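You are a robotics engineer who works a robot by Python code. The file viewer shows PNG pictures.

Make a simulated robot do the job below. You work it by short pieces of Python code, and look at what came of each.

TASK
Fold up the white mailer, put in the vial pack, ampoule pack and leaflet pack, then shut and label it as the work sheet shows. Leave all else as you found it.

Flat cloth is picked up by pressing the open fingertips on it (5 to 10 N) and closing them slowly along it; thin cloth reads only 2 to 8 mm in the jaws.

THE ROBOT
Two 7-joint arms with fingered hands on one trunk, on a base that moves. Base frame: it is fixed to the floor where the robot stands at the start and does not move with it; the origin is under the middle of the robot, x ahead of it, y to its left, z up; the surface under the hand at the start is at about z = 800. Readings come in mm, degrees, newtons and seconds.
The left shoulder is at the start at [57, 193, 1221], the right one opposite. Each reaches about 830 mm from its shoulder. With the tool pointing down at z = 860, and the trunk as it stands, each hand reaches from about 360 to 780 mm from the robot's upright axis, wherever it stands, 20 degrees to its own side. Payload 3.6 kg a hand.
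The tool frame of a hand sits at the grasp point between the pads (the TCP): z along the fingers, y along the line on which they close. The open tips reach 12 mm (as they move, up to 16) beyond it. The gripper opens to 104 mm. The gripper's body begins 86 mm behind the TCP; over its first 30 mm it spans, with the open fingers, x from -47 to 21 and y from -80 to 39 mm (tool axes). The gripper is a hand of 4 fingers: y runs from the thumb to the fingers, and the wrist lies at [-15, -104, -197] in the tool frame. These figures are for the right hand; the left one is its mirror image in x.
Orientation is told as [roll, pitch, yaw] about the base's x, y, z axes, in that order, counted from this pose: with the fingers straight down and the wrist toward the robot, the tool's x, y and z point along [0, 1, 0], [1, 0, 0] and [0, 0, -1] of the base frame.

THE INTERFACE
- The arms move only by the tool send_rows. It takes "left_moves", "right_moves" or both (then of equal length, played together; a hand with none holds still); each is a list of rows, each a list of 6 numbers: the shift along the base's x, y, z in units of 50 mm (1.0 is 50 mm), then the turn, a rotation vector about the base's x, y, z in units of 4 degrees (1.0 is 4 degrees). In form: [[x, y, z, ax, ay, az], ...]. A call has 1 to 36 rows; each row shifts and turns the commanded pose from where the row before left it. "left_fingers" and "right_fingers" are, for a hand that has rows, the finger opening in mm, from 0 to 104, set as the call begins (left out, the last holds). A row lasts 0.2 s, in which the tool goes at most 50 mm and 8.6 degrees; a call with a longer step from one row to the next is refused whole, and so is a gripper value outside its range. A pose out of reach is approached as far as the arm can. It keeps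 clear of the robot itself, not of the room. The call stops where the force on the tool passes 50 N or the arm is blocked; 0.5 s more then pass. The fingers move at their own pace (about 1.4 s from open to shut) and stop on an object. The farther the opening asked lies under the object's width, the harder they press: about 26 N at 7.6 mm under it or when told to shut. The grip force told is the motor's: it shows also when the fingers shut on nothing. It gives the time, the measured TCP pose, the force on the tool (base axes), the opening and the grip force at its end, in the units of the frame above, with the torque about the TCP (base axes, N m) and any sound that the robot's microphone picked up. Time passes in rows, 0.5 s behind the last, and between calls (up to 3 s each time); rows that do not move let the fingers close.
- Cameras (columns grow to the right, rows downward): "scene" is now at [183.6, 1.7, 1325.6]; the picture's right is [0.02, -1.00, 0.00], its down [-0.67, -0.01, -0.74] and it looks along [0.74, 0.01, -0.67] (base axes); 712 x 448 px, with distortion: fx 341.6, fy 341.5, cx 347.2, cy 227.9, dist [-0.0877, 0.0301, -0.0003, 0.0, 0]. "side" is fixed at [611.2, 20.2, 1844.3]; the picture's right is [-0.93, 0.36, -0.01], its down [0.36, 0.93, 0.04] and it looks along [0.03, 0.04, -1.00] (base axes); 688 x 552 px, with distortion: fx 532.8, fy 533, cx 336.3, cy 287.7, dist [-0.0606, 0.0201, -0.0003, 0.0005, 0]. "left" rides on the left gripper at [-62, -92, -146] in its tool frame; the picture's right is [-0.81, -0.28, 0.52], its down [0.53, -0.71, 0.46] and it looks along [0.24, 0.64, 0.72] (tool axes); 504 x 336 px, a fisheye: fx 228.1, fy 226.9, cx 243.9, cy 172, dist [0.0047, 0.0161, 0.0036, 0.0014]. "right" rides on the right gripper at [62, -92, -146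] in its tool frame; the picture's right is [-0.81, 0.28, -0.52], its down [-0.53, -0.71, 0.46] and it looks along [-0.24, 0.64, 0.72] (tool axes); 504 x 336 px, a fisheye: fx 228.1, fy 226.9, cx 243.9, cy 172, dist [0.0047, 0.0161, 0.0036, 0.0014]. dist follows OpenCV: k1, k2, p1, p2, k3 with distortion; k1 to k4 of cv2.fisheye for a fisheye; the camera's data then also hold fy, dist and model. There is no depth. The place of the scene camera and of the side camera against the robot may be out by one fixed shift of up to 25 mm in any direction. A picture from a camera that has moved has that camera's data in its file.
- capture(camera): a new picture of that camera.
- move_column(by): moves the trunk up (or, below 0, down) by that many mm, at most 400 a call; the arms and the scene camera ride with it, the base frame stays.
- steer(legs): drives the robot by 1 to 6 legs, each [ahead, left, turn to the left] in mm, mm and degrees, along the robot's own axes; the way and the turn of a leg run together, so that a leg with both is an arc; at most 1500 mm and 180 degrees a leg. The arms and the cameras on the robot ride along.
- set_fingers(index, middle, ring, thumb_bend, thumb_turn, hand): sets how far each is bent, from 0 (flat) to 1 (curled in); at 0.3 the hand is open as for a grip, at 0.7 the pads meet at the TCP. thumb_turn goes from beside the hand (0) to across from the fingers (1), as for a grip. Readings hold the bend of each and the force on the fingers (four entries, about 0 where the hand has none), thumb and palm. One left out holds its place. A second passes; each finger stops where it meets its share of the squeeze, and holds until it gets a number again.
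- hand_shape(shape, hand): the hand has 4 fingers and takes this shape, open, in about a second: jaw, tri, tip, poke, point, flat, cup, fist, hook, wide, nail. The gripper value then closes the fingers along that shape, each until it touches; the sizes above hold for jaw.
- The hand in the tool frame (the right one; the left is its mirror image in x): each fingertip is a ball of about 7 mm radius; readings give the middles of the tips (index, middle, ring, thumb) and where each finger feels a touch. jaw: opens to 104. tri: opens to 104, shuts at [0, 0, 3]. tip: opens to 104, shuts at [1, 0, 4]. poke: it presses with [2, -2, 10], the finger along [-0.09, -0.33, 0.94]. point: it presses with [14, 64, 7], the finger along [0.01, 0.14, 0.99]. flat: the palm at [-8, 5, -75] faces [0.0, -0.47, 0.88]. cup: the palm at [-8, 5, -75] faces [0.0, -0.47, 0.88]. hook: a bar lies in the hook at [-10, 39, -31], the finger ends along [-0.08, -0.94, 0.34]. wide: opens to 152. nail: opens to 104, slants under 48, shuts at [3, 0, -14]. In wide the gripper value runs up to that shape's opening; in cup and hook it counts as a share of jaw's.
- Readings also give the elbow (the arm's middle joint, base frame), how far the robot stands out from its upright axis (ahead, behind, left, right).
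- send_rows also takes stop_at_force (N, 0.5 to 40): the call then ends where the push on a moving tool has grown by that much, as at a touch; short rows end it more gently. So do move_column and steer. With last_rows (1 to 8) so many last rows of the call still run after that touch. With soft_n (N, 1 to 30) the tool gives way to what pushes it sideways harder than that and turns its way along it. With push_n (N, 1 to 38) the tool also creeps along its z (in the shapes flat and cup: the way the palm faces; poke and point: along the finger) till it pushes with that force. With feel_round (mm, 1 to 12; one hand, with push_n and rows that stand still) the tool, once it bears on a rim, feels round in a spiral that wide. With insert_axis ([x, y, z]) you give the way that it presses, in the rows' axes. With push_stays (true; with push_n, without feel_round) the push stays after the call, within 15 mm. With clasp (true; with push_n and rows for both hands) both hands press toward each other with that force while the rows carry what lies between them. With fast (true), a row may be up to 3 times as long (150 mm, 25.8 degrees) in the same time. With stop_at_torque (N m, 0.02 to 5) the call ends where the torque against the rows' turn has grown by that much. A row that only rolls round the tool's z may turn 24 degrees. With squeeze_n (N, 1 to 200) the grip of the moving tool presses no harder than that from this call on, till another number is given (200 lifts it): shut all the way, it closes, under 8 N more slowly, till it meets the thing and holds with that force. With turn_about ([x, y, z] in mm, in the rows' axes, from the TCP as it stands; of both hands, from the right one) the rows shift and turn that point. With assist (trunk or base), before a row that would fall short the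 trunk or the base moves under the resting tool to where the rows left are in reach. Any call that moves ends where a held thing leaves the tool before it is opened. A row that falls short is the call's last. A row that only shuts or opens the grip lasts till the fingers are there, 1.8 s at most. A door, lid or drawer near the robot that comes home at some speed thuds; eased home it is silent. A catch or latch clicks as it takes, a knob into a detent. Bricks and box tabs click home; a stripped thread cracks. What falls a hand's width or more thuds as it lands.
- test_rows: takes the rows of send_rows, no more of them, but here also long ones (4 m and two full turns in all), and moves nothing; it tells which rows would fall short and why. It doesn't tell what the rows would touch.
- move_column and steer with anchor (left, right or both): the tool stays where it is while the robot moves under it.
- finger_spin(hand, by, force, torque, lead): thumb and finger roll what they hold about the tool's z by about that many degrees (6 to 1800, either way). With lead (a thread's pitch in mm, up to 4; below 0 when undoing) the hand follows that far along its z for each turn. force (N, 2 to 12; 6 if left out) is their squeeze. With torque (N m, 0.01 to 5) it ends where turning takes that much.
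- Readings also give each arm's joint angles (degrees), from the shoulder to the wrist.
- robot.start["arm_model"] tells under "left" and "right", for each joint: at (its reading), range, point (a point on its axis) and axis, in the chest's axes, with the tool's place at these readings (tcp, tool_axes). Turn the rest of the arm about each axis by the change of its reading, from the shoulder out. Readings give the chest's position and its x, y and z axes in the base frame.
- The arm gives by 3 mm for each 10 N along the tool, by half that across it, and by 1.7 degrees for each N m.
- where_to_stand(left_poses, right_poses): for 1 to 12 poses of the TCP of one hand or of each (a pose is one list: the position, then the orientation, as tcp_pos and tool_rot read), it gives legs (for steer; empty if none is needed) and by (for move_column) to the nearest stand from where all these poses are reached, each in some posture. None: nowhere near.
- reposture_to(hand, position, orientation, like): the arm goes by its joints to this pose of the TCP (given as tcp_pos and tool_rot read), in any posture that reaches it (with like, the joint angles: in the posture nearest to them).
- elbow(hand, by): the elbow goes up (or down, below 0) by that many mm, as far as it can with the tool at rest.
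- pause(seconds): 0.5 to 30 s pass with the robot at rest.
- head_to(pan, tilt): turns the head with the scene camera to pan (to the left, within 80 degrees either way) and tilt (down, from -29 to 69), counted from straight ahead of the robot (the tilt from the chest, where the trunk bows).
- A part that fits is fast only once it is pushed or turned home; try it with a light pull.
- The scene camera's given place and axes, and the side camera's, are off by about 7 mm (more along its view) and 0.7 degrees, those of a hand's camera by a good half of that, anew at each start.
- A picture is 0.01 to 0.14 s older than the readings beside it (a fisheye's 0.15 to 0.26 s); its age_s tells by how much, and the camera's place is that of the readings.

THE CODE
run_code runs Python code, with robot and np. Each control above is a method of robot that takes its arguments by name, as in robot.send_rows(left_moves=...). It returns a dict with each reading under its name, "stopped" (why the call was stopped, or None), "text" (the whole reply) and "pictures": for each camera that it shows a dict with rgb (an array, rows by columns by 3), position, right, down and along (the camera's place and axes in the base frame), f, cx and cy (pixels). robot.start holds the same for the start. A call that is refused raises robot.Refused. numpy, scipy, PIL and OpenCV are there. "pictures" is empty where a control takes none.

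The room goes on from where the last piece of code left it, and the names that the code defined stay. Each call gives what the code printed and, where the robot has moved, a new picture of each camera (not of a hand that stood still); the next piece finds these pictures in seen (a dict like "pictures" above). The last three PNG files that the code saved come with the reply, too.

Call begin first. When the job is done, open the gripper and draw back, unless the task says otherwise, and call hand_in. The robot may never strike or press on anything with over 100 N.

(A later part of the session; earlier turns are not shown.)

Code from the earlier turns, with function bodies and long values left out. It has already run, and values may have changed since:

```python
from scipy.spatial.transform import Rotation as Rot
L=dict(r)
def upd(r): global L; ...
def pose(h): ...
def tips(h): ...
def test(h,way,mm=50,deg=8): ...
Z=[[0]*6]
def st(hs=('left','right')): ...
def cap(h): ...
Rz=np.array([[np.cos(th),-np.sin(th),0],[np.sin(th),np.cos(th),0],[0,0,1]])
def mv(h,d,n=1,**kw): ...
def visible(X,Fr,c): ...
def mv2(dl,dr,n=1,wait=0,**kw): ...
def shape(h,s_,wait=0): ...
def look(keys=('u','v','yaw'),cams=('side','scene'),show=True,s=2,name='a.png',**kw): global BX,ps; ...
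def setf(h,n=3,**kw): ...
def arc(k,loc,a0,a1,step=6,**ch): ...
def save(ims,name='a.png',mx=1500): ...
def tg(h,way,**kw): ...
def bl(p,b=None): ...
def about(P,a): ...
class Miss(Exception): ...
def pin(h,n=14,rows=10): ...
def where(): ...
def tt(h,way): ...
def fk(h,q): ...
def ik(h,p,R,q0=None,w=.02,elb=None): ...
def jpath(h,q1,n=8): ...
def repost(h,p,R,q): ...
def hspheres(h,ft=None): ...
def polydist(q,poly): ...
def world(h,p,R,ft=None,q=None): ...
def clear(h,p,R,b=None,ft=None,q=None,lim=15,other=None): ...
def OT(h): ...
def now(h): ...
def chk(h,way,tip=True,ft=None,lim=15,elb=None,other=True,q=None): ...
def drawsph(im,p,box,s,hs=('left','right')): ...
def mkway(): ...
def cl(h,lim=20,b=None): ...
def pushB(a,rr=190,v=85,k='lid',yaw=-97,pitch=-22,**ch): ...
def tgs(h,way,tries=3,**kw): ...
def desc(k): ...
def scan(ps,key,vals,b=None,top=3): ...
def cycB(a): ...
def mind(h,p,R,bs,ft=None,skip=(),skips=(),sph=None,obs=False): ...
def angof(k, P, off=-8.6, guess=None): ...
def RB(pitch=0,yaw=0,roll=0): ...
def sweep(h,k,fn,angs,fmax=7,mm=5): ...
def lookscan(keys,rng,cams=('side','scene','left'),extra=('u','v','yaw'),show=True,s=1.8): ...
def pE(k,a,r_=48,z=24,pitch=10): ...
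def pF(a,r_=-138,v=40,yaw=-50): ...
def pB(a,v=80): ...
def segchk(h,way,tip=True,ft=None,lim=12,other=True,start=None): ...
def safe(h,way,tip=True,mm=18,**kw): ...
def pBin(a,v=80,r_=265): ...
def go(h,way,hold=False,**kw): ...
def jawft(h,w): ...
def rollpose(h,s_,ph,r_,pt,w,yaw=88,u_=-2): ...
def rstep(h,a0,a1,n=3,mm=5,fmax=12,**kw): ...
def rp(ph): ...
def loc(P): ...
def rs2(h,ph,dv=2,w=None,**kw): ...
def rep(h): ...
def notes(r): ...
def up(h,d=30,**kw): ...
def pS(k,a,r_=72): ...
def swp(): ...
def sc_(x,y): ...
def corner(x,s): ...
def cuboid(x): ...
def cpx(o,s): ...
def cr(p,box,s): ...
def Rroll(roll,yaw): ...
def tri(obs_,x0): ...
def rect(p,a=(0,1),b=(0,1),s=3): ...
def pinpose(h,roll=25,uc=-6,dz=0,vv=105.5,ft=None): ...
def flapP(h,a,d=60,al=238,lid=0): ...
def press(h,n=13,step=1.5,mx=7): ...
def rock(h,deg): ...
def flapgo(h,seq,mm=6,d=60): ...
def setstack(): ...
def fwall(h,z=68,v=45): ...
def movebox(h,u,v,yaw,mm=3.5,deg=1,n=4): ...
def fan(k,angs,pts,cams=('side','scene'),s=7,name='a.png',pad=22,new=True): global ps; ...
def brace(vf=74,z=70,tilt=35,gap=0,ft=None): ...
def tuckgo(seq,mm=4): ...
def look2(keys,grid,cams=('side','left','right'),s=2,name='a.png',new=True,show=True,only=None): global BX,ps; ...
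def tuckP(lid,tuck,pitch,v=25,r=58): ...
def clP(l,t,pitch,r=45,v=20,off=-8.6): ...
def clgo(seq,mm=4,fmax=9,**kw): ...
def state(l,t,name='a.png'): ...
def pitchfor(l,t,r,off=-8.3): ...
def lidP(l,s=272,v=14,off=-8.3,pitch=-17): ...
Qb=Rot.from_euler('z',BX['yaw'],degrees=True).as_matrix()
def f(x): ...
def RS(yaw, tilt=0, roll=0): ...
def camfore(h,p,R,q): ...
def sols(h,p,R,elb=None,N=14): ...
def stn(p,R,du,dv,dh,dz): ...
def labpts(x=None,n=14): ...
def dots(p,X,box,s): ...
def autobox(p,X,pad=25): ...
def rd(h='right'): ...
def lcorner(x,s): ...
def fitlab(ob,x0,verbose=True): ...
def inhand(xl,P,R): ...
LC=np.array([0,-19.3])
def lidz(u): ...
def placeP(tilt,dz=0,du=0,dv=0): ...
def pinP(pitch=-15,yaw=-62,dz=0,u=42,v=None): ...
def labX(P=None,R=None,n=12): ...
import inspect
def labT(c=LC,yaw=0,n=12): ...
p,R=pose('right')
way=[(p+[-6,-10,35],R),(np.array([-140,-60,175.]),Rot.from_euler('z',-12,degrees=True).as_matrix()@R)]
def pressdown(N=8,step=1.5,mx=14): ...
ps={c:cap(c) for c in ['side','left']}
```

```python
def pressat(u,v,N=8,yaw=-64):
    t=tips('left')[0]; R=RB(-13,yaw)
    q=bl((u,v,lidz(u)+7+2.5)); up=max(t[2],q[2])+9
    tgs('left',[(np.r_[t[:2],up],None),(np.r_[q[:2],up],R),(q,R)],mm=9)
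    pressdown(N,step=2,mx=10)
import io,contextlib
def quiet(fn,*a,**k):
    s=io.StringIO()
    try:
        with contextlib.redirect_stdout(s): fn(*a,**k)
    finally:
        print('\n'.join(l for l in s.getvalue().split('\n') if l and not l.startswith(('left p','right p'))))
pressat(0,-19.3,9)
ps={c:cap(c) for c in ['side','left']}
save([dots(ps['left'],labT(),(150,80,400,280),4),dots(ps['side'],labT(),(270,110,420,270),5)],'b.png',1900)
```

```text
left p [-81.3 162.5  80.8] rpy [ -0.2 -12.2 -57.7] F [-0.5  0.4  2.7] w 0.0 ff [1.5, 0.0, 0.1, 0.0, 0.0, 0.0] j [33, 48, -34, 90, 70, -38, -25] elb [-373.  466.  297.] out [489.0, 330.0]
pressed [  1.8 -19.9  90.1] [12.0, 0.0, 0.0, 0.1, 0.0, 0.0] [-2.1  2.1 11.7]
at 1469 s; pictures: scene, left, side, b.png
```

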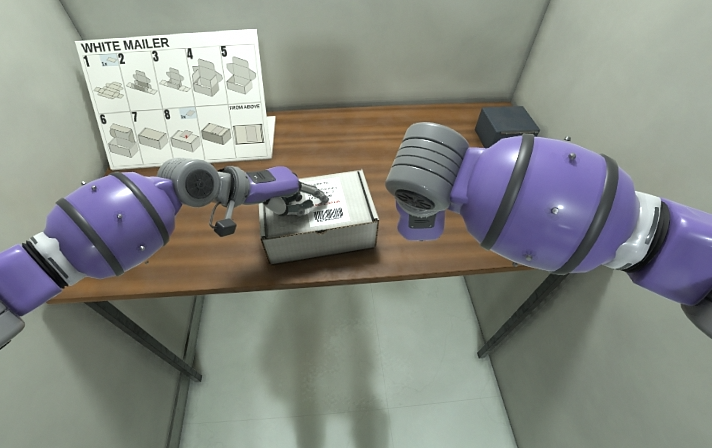

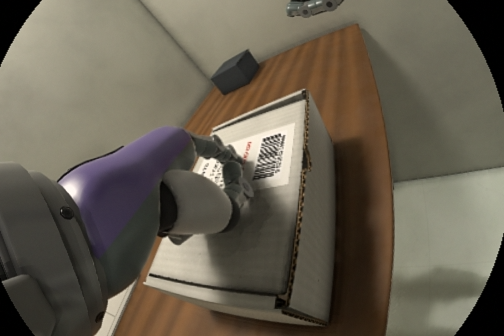

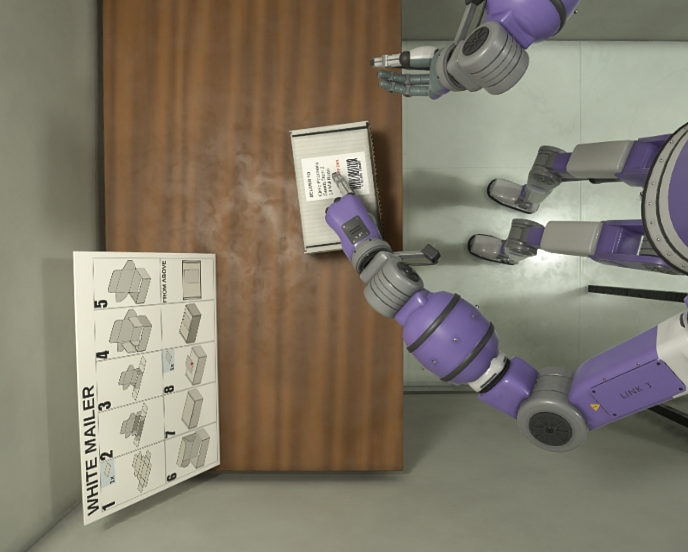

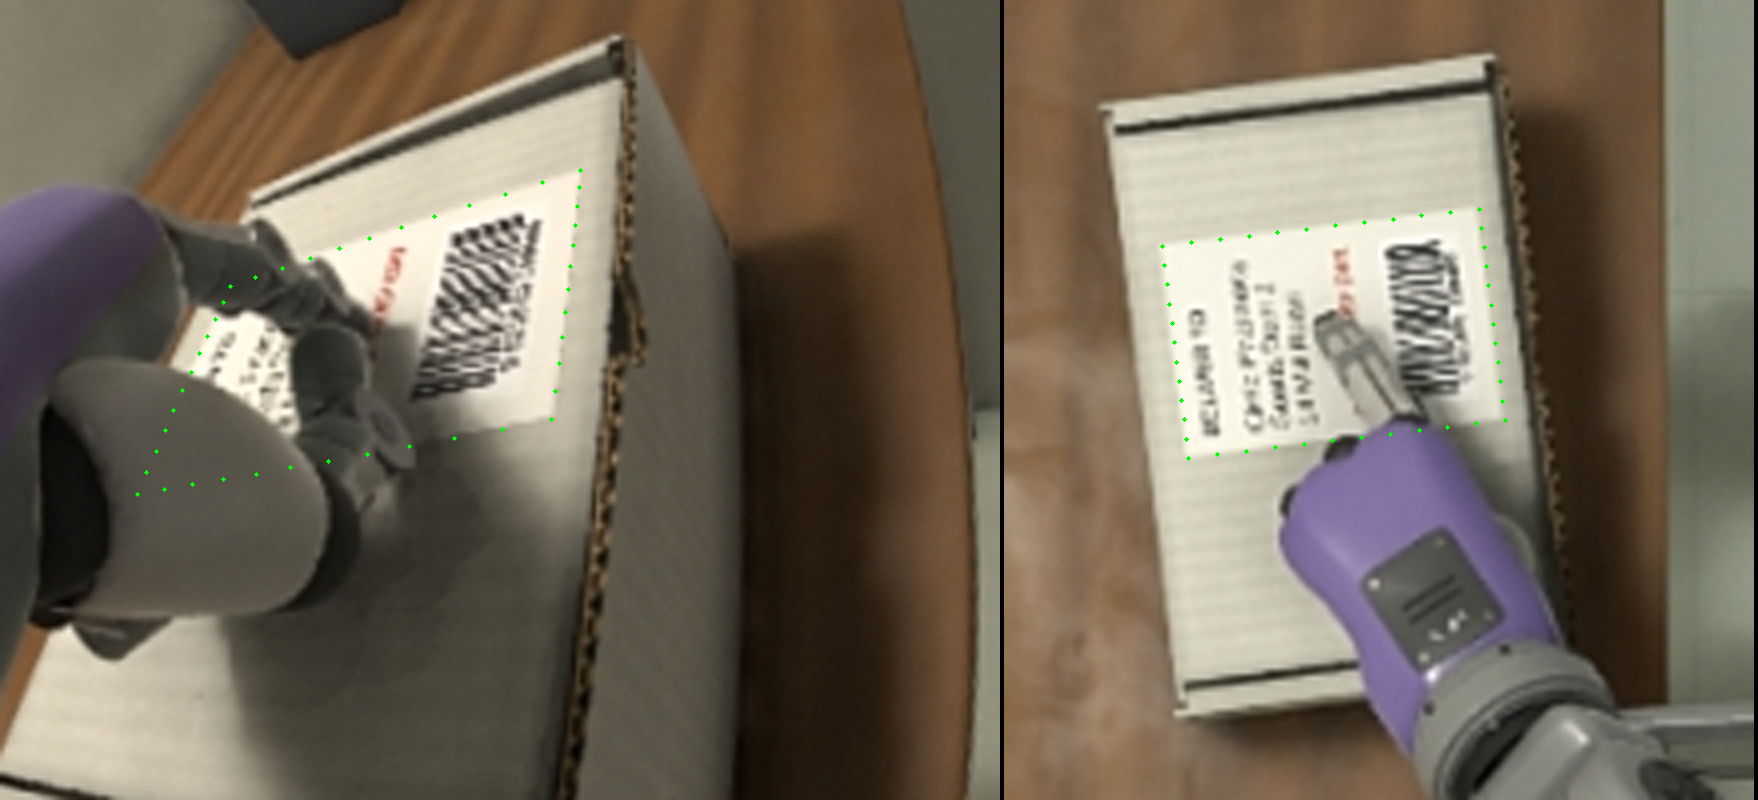

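```python
def pressat(u,v,N=8,yaw=-64):
    t=tips('left')[0]; R=RB(-13,yaw)
    q=bl((u,v,lidz(u)+7+4)); up=max(t[2],q[2])+9
    mv('left',[0,0,up-t[2]+3],3)
    tgs('left',[(np.r_[q[:2],up],R),(q,R)],mm=8)
    pressdown(N,step=2,mx=10)
vc=LC[1]
for u,v in [(-44,vc),(-44,vc+26),(-44,vc-26),(0,vc-26),(44,vc-26),(44,vc+26),(0,vc+26)]:
    quiet(pressat,u,v,7.5)
ps={c:cap(c) for c in ['side','left']}
save([dots(ps['left'],labT(),(150,80,400,280),4),dots(ps['side'],labT(),(270,110,420,270),5)],'b.png',1900)
```

```text
pressed [-41.7 -21.   87.9] [7.9, 0.0, 0.0, 0.0, 0.1, 0.1] [-0.5  2.   7.3]
pressed [-43.4   4.2  88.5] [9.3, 0.0, 0.0, 0.0, 0.0, 0.0] [-1.4  2.4 10. ]
pressed [-44.1 -46.   88.4] [8.1, 0.1, 0.0, 0.0, 0.1, 0.0] [-1.2  2.   8.6]
pressed [  2.1 -47.2  91. ] [8.5, 0.1, 0.0, 0.1, 0.0, 0.0] [-0.6  1.5  8.6]
pressed [ 44.9 -47.1  92.2] [9.0, 0.1, 0.1, 0.1, 0.0, 0.0] [-1.4  1.3  8.6]
pressed [44.2  8.1 93.3] [8.3, 0.1, 0.1, 0.0, 0.0, 0.0] [-0.7  1.6  8.2]
pressed [ 2.   7.7 89.5] [7.2, 0.0, 0.0, 0.0, 0.0, 0.0] [-0.8  0.1  7.6]
at 1539 s; pictures: scene, left, side, b.png
```

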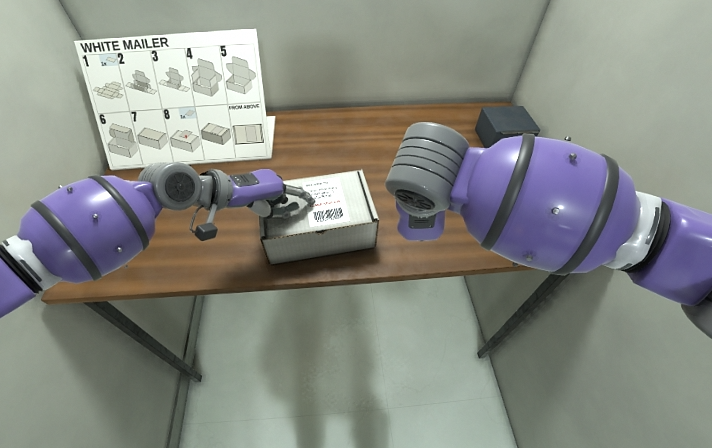

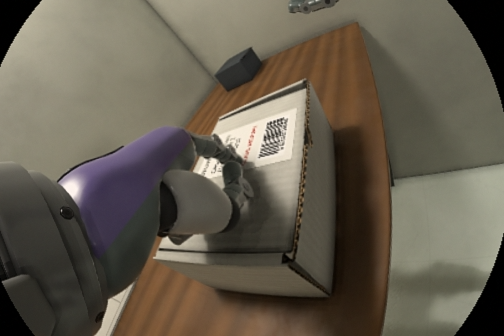

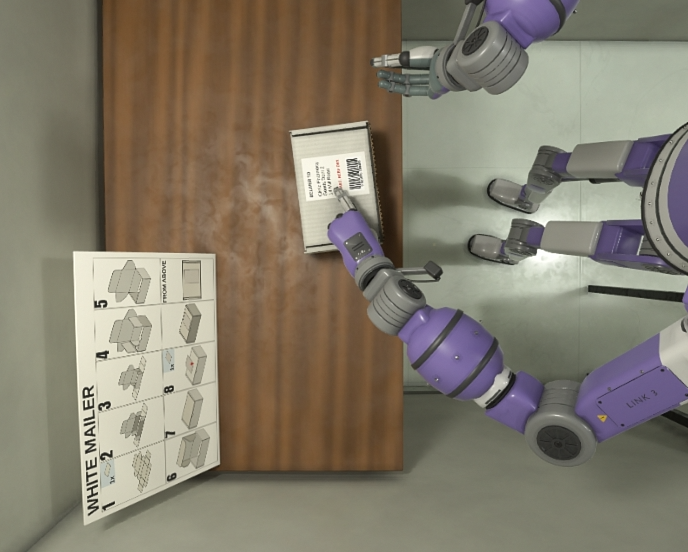

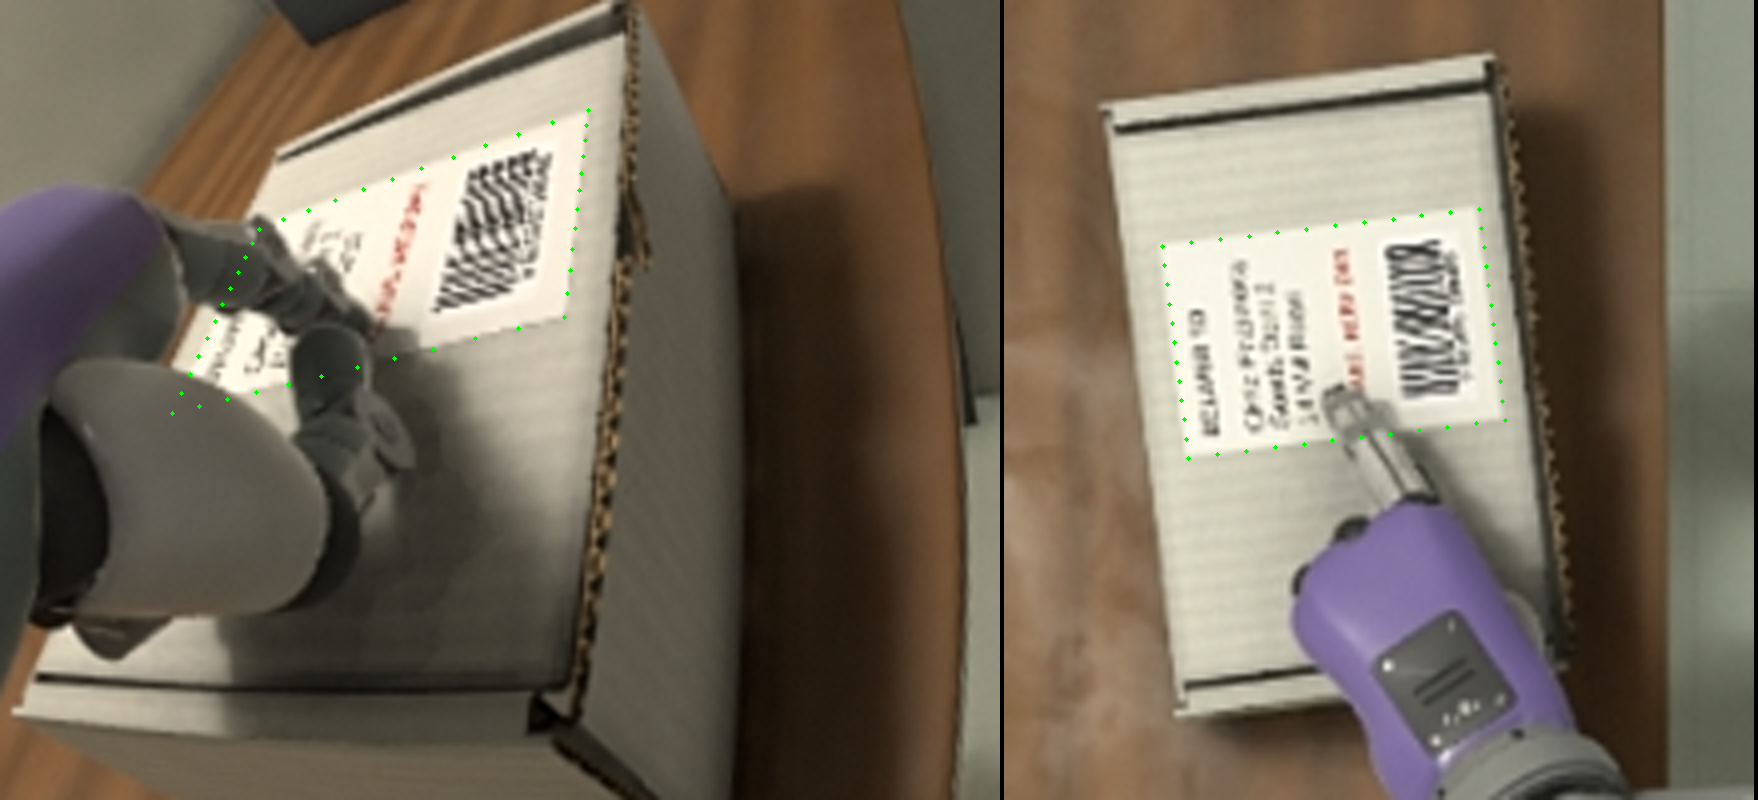

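```python
for u,v in [(22,vc+14),(22,vc-14),(-22,vc-14),(-22,vc+14)]:
    quiet(pressat,u,v,7.5)
quiet(pressat,0,vc,9)
# ease off to a light touch
for i in range(10):
    mv('left',[0,0,1.2],1,wait=2)
    if L['left_finger forces'][0]<2.2: break
print(L['left_finger forces'],loc(tips('left'))[0])
p0=cap('side')
for i in range(4):
    mv('left',Qb@[0,2,0],2,wait=3); print(L['left_finger forces'][0],loc(tips('left'))[0],(Qb.T@Rz.T@L['left_mean force']).round(1))
ps={c:cap(c) for c in ['side','left']}
save([dots(p0,labT(),(270,110,420,270),5),dots(ps['side'],labT(),(270,110,420,270),5)],'b.png',1900)
```

```text
pressed [22.7 -6.  91.5] [9.4, 0.0, 0.1, 0.0, 0.0, 0.0] [-1.4  0.7  8.6]
pressed [ 23.5 -33.3  92.4] [10.5, 0.0, 0.1, 0.0, 0.0, 0.0] [-1.4  1.7 10.1]
pressed [-23.1 -36.3  90.1] [9.3, 0.0, 0.0, 0.1, 0.1, 0.1] [-1.3  1.6  9.3]
pressed [-21.   -4.9  89. ] [9.6, 0.1, 0.0, 0.0, 0.1, 0.1] [-1.8  2.5  9.7]
pressed [  1.  -19.5  90.5] [10.9, 0.0, 0.1, 0.0, 0.0, 0.0] [-2.7  1.8 11. ]
[1.9, 0.1, 0.0, 0.0, 0.0, 0.1] [ -0.5 -18.3  90.4]
1.4 [ -1.6 -15.3  92. ] [ 0.  -0.6  1.9]
1.9 [ -0.5 -12.4  91.7] [-0.1 -0.3  1.8]
1.7 [ -0.7 -12.1  91.9] [-0.3 -0.6  1.3]
1.6 [-1.  -9.8 91.1] [-0.4 -0.8  1.7]
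at 1597 s; pictures: scene, left, side, b.png
```

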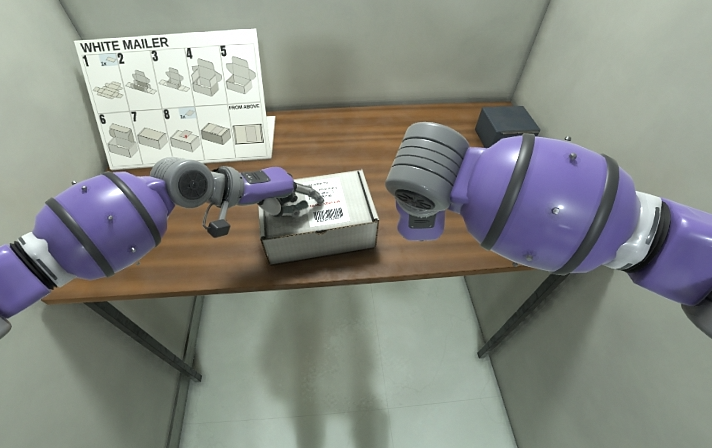

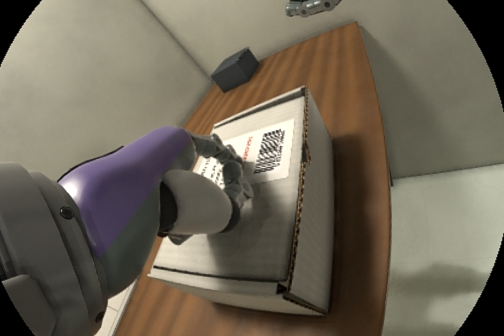

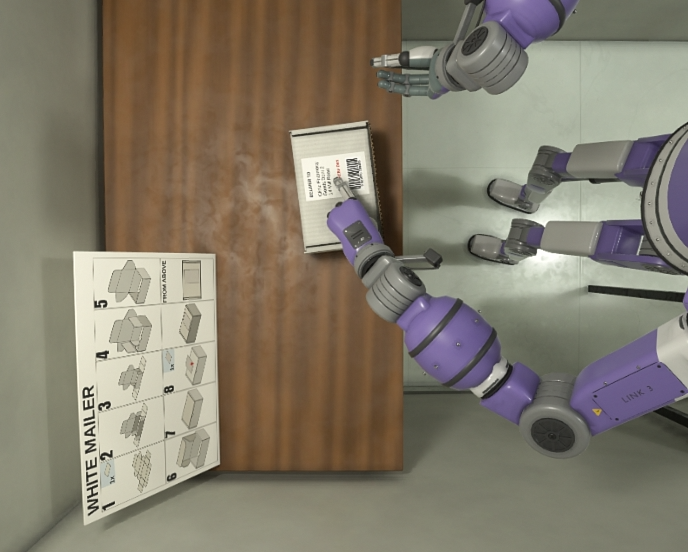

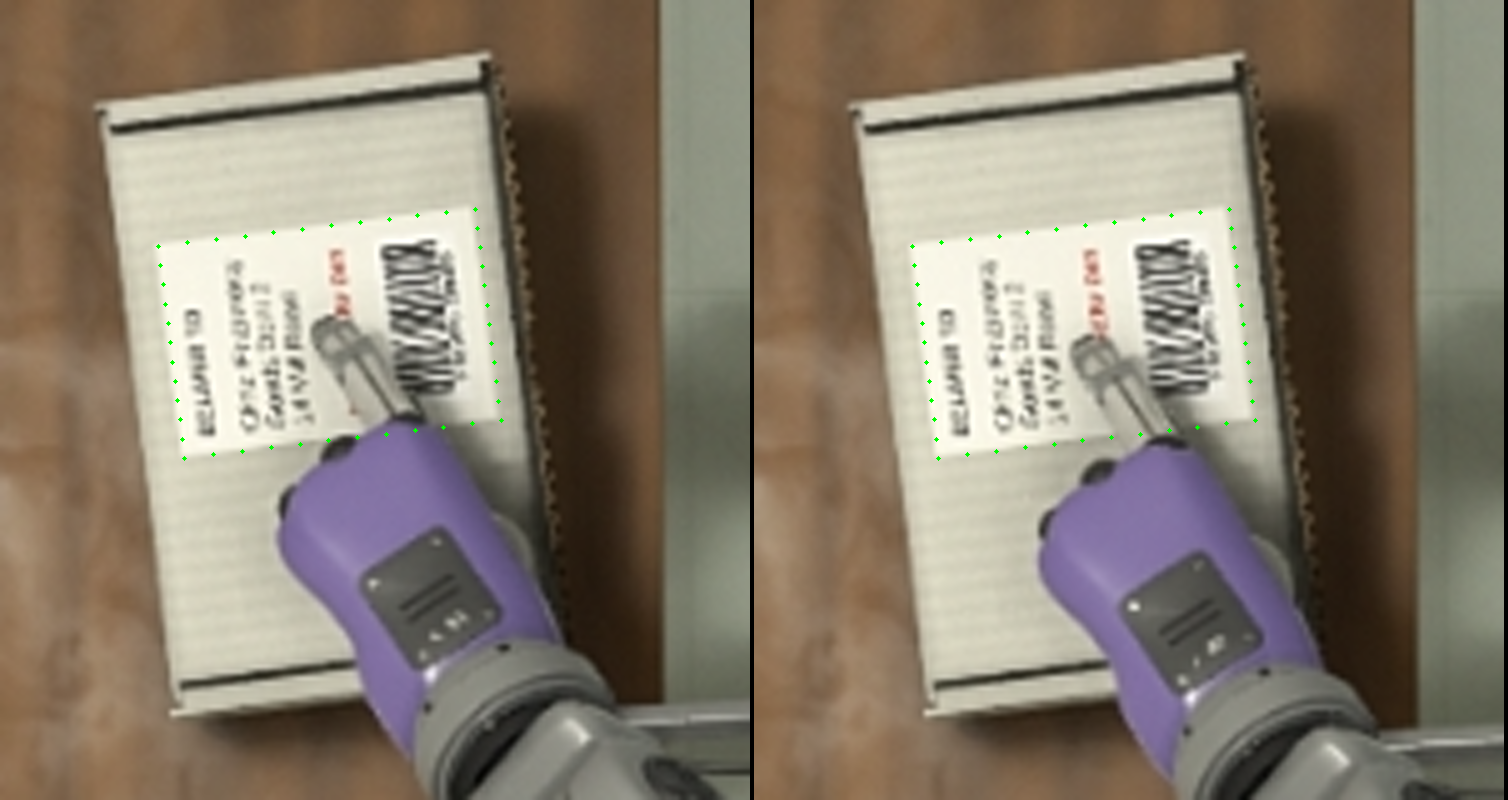

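```python
mv('left',[0,0,40],5)
t=tips('left')[0]
safe('left',[(bl((-10,190,170)),RB(-13,-50))],mm=18)
ps={c:cap(c) for c in ['side','left','scene','right']}
save([cr(ps['scene'],(240,150,400,280),6),dots(ps['side'],labT(),(270,110,420,270),5)],'a.png',1900)
save([cr(ps['left'],(100,20,420,300),3),cr(ps['right'],(200,180,420,336),4)],'b.png',1900)
```

```text
left p [-127.5  362.7  158.4] rpy [  0.1 -13.2 -43.4] F [0.8 0.8 0. ] w 0.0 ff [0.0, 0.1, 0.1, 0.0, 0.0, 0.2] j [29, 95, -56, 108, 146, -6, -68] elb [-423.  584.  505.] out [590.0, 330.0]
at 1601 s; pictures: scene, left, side, a.png, b.png
```

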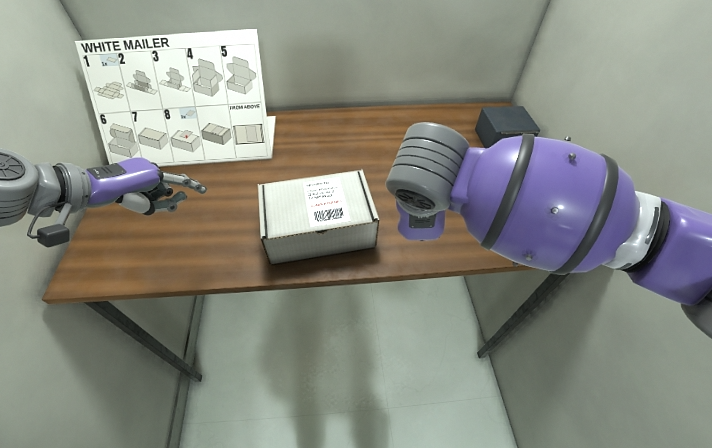

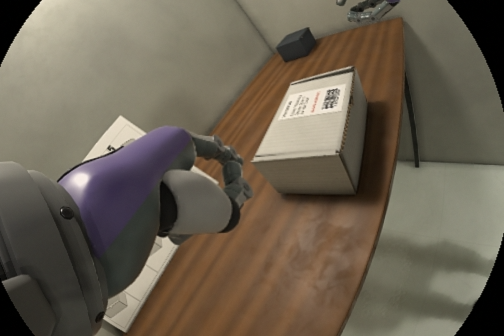

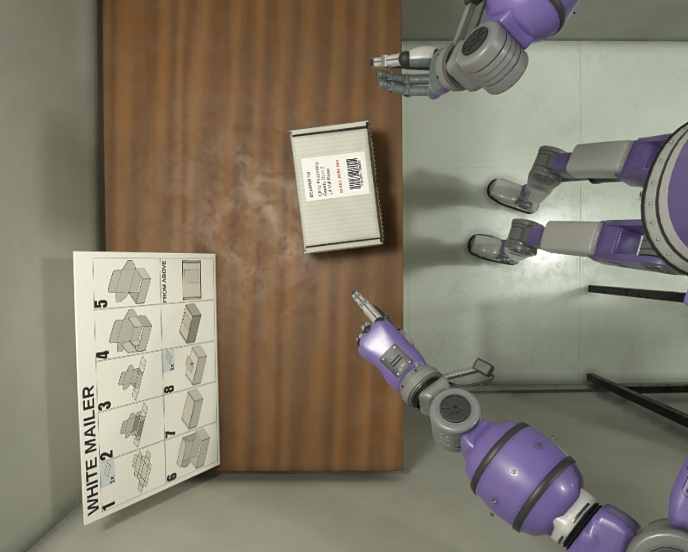

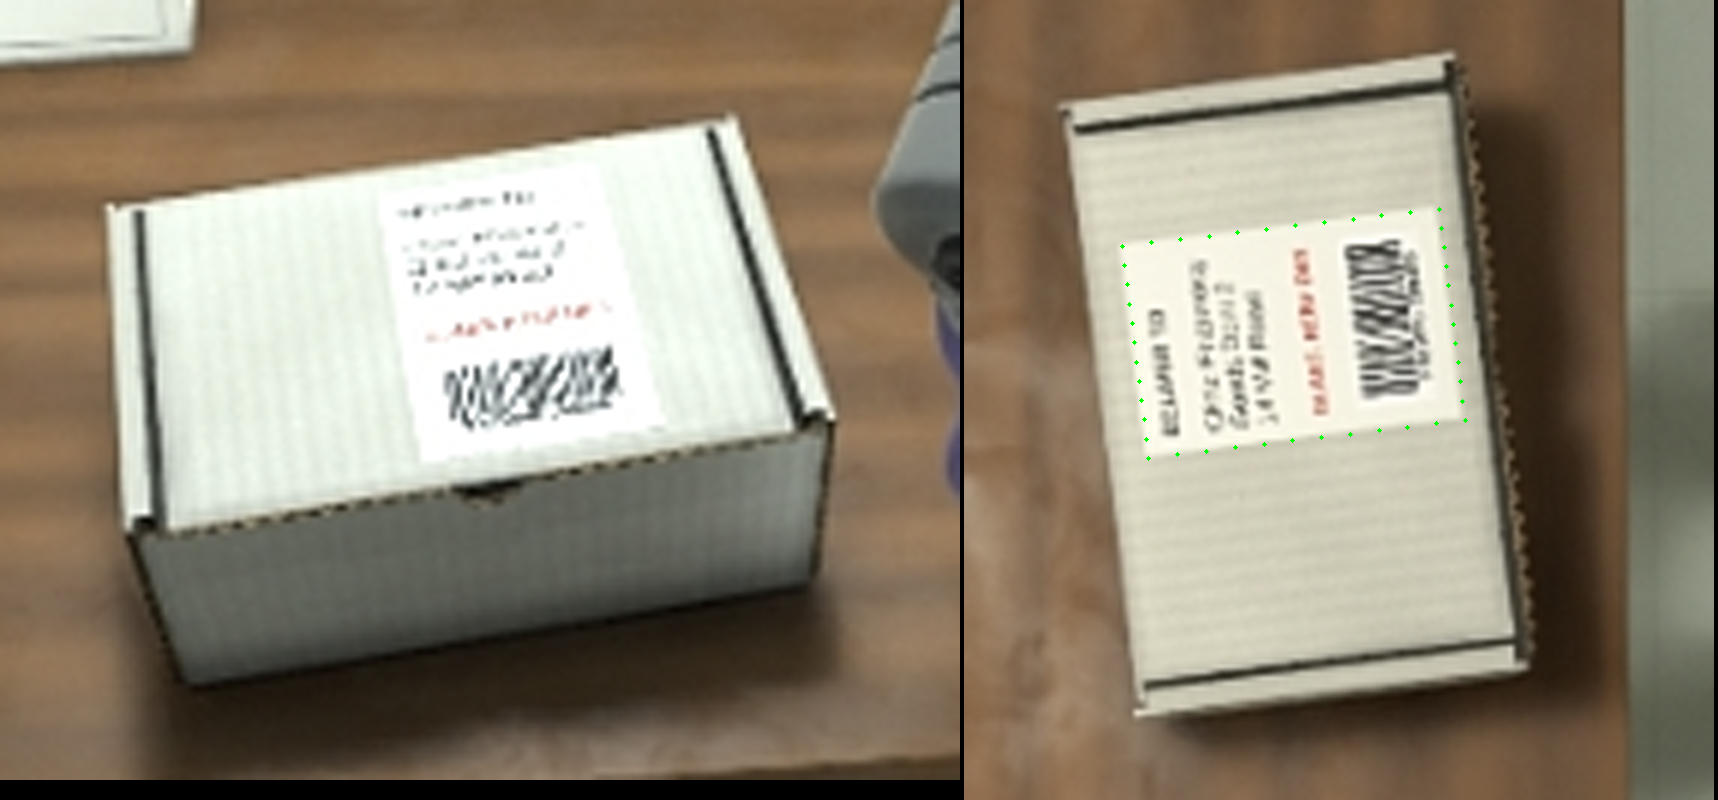

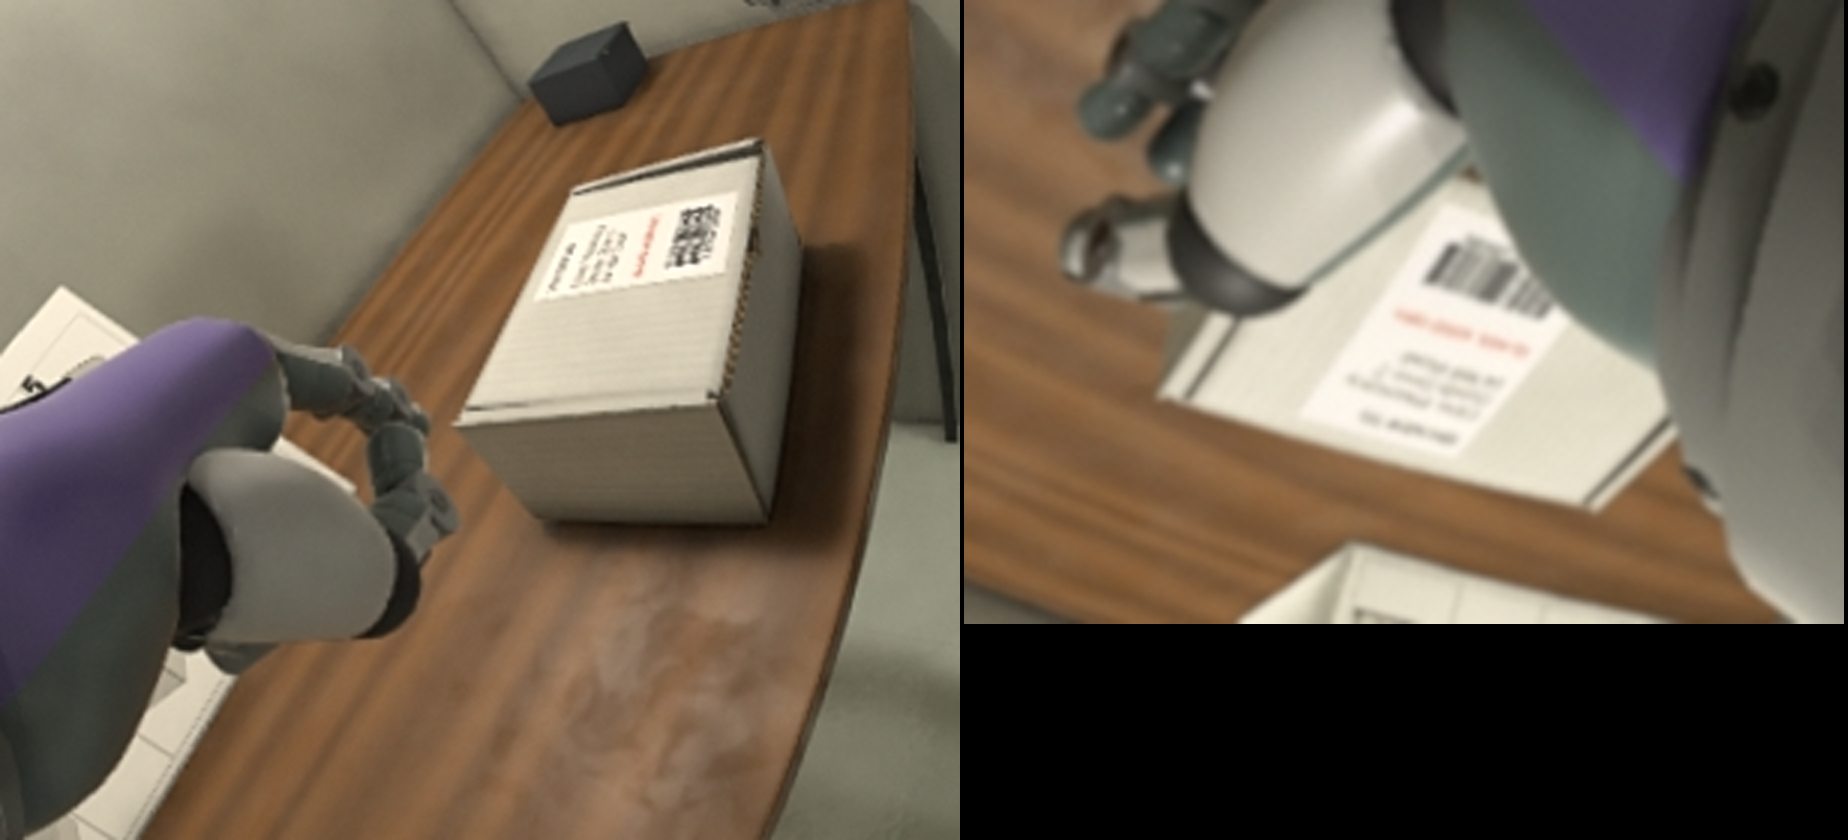

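```python
pA=cap('side')
r=upd(robot.hand_shape(shape='jaw',hand='left')); notes(r)
r=upd(robot.hand_shape(shape='jaw',hand='right')); notes(r)
r=upd(robot.send_rows(left_moves=Z*6,right_moves=Z*6,left_fingers=104,right_fingers=104)); notes(r)
r=upd(robot.move_column(by=70)); notes(r); print(r['stopped'])
r=upd(robot.pause(seconds=15)); notes(r)
st('left'); st('right'); print(loc(tips('left')),loc(tips('right')))
ps={c:cap(c) for c in ['side','scene']}
d=np.abs(ps['side']['rgb'].astype(int)-pA['rgb'].astype(int)).mean(2)[120:255,288:386]; print('box diff',d.mean(),np.percentile(d,99))
s0=robot.start['pictures']['side']['rgb']
save([s0,ps['side']['rgb']],'a.png',1900)
save([cr(ps['scene'],(60,20,420,300),3),dots(ps['side'],labT(),(270,110,420,270),5)],'b.png',1900)
```

```text
>> right hand out of reach, approached as far as the arm can: row 1
None
left p [-128.9  361.2  176.7] rpy [  0.2 -13.2 -43.5] F [-0.4  0.8  0.4] w 101.1 ff [0.0, 0.0, 0.0, 0.0, 0.0, 0.0] j [33, 92, -60, 105, 123, -9, -45] elb [-435.  590.  507.] out [588.0, 328.0]
right p [-141.2  -60.8  193.7] rpy [  15.6   63.  -174.4] F [-0.2  0.   0.2] w 104.1 ff [0.0, 0.1, 0.0, 0.0, 0.1, 0.0] j [67, 18, -78, 95, -145, 87, 60] elb [-462. -220.  366.] out [588.0, 328.0]
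[[ -5.9 197.7 186.1]
 [  8.  207.6 184.5]
 [ 19.9 218.5 188.6]
 [-74.5 289.8 159.2]] [[-123.6 -179.1  138.5]
 [-118.6 -162.8  135.7]
 [-117.5 -147.9  136.3]
 [ -69.5 -173.4  244.5]]
box diff 1.1007810531620057 4.666666666666667
at 1621 s; pictures: scene, right, left, side, a.png, b.png
```

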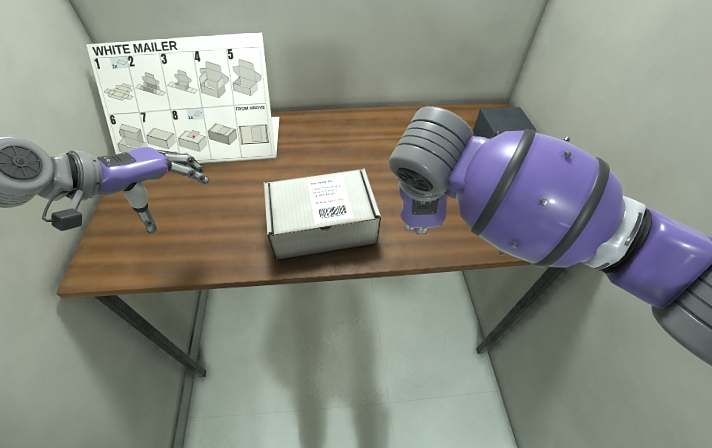

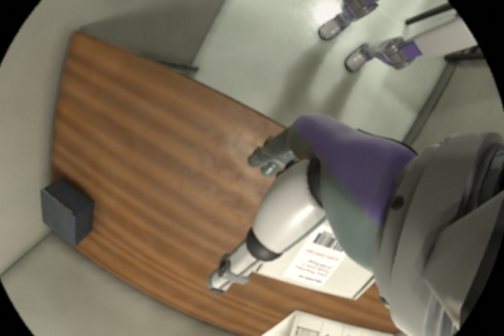

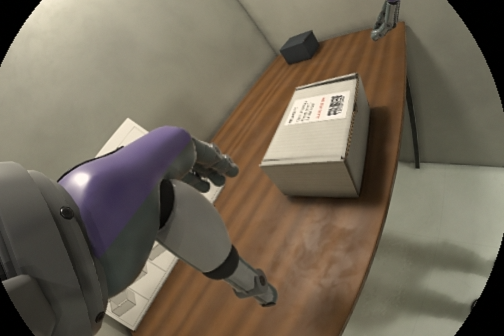

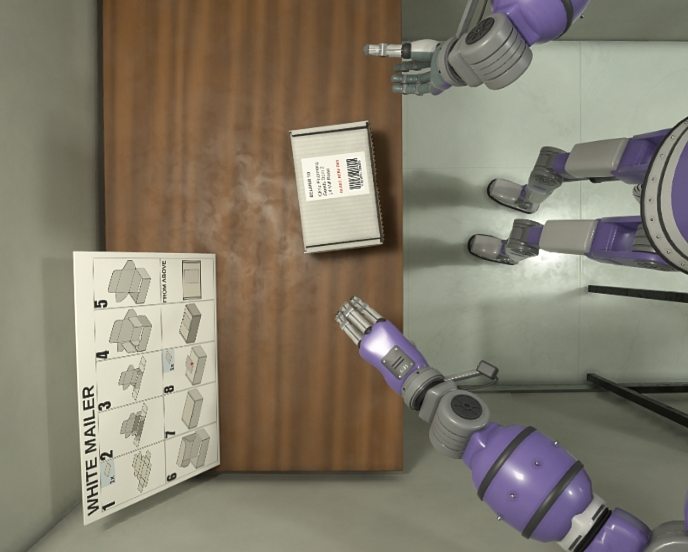

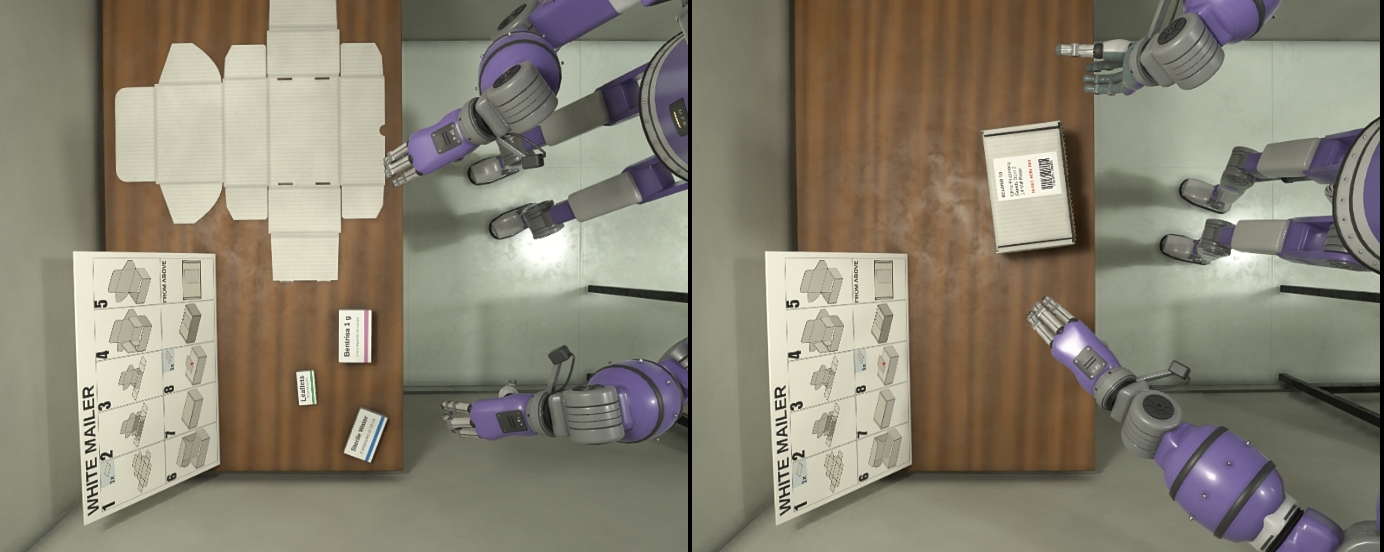

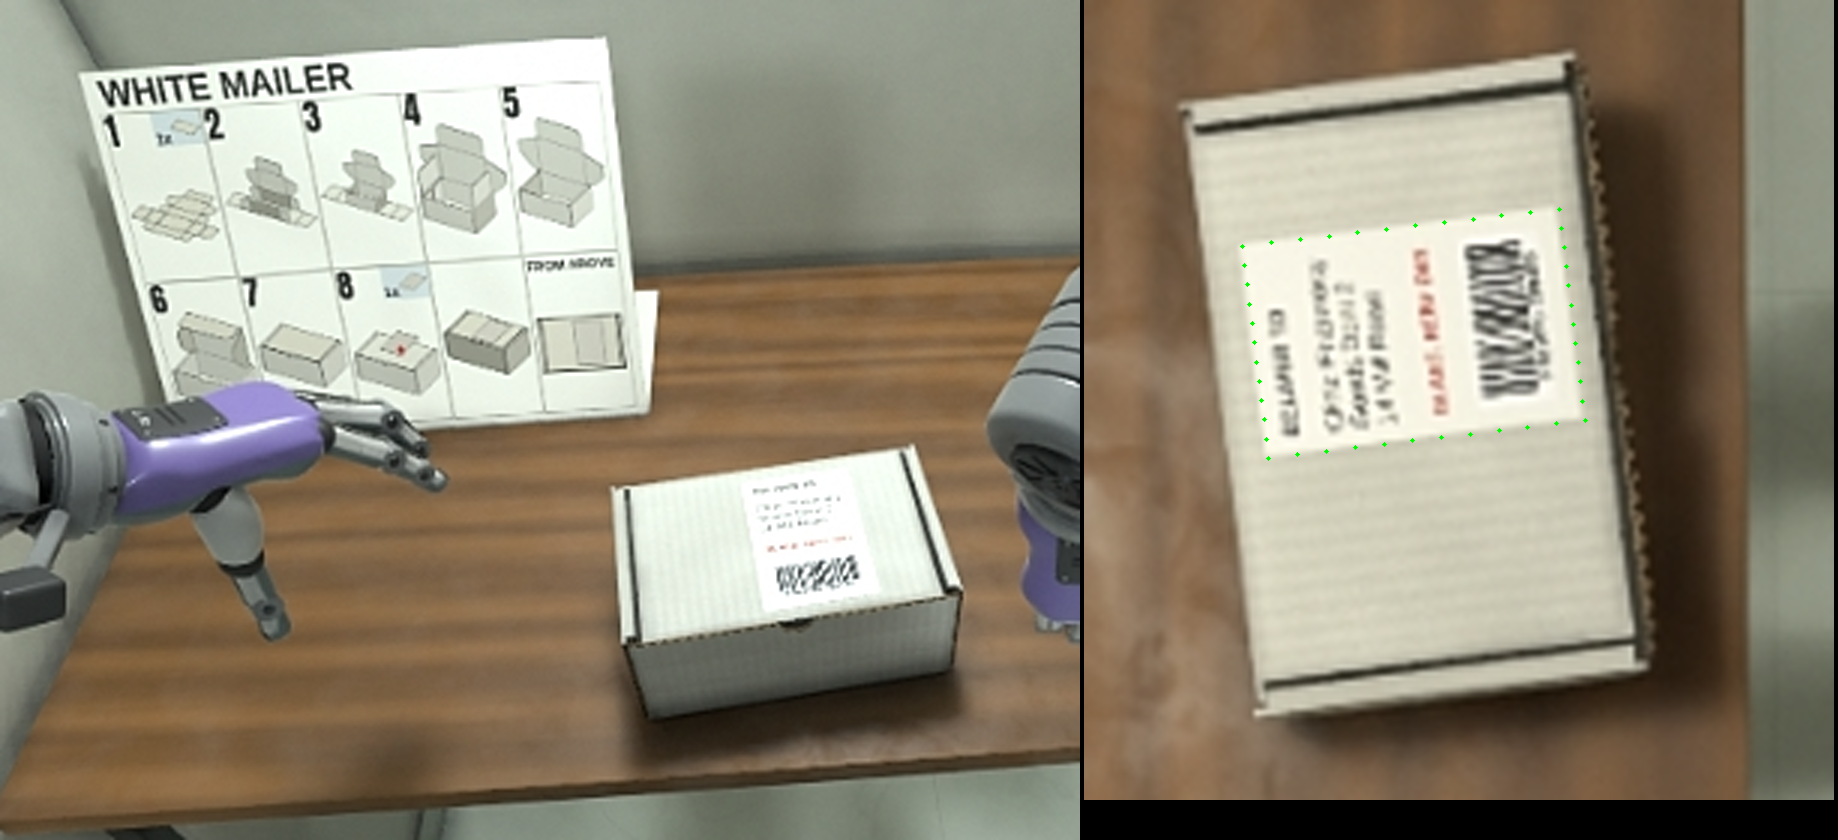

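```python
p,R=pose('right'); wr=[(p+[10,-45,85],Rot.from_euler('z',-4,degrees=True).as_matrix()@R)]
test('right',wr)
p,R=pose('left'); wl=[(p+[25,-5,75],RB(-28,-43))]
test('left',wl)
print(segchk('right',wr,tip=False),segchk('left',wl,tip=False))
```

```text
every row is in reach
right fingertips at the last pose, as now bent (base frame): [[389.0, -299.0, 1026.0], [399.0, -286.0, 1024.0], [405.0, -271.0, 1024.0], [442.0, -311.0, 1133.0]]
every row is in reach
left fingertips at the last pose, as now bent (base frame): [[633.0, 72.0, 1078.0], [648.0, 79.0, 1077.0], [661.0, 89.0, 1080.0], [582.0, 163.0, 1023.0]]
True True
at 1621 s; pictures: scene, side
```

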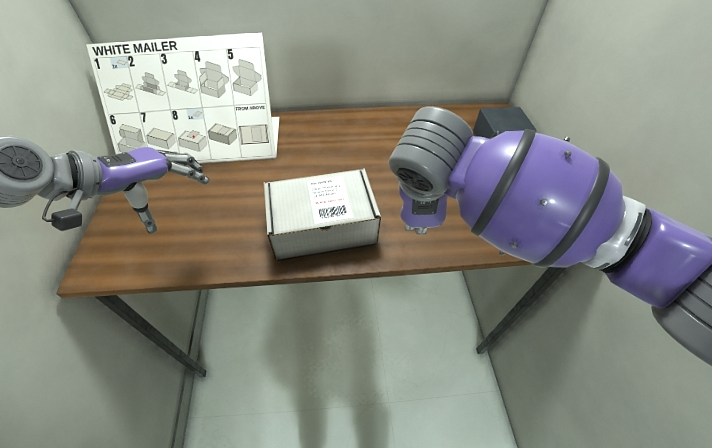

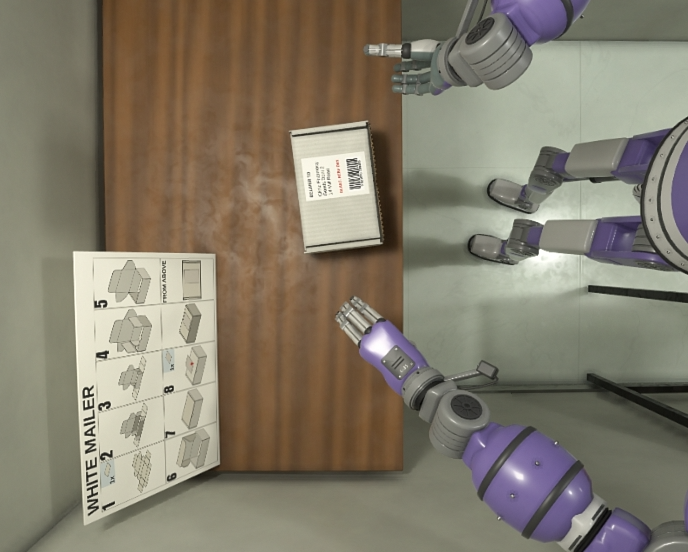

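```python
go('right',wr,mm=14,deg=3)
go('left',wl,mm=10,deg=2)
r=upd(robot.pause(seconds=3)); notes(r)
print(loc(tips('left')),loc(tips('right')))
ps={c:cap(c) for c in ['side','scene']}
d=np.abs(ps['side']['rgb'].astype(int)-pA['rgb'].astype(int)).mean(2)[120:255,288:386]; print('box diff',d.mean(),np.percentile(d,99))
```

```text
right p [-131.5 -105.6  279.8] rpy [  15.6   63.  -178.2] F [0.1 0.1 0.4] w 104.1 ff [0.1, 0.0, 0.1, 0.0, 0.0, 0.0] j [74, 22, -71, 98, -137, 94, 57] elb [-456. -239.  408.] out [588.0, 352.0]
left p [-102.6  357.   251.9] rpy [ -0.1 -27.8 -36.4] F [-0.2  0.2  0.7] w 101.1 ff [0.0, 0.0, 0.0, 0.1, 0.0, 0.1] j [92, 98, -112, 111, 164, -2, -84] elb [-473.  601.  505.] out [578.0, 352.0]
[[ 21.9 198.2 275.1]
 [ 34.7 209.5 273.8]
 [ 44.5 222.4 277.5]
 [-49.9 274.  220.1]] [[-119.1 -223.3  224.7]
 [-113.  -207.3  221.9]
 [-111.  -192.5  222.5]
 [ -64.8 -221.1  330.7]]
box diff 1.2061476442428822 5.333333333333333
at 1628 s; pictures: scene, right, left, side
```

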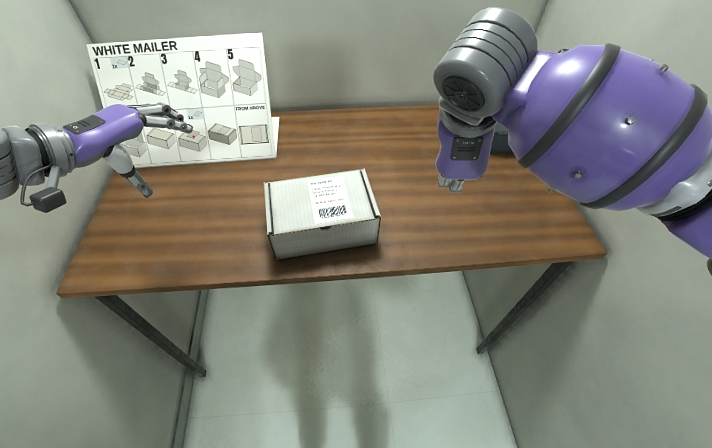

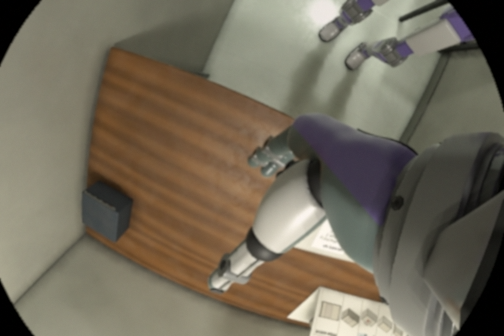

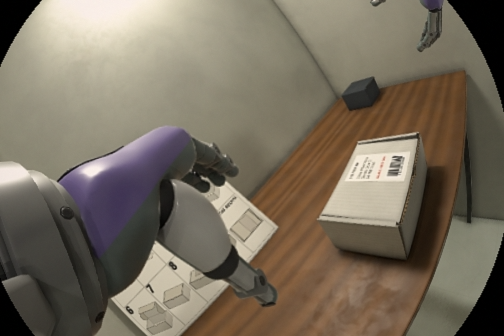

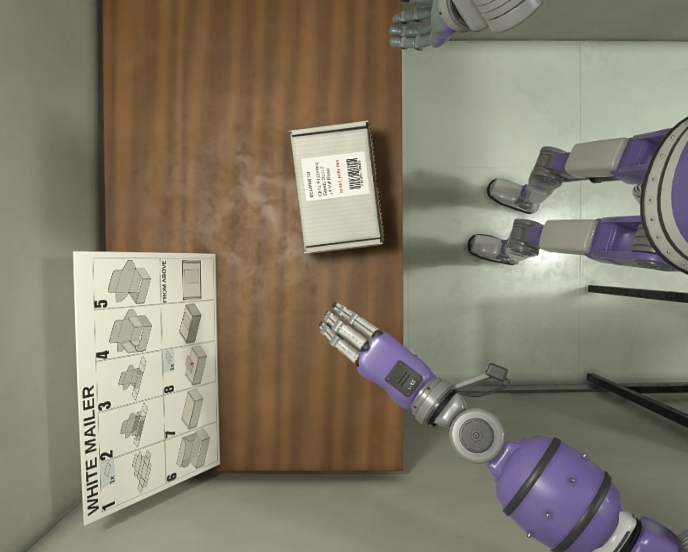

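Request:
hand_in()

```text
Handed in.
```

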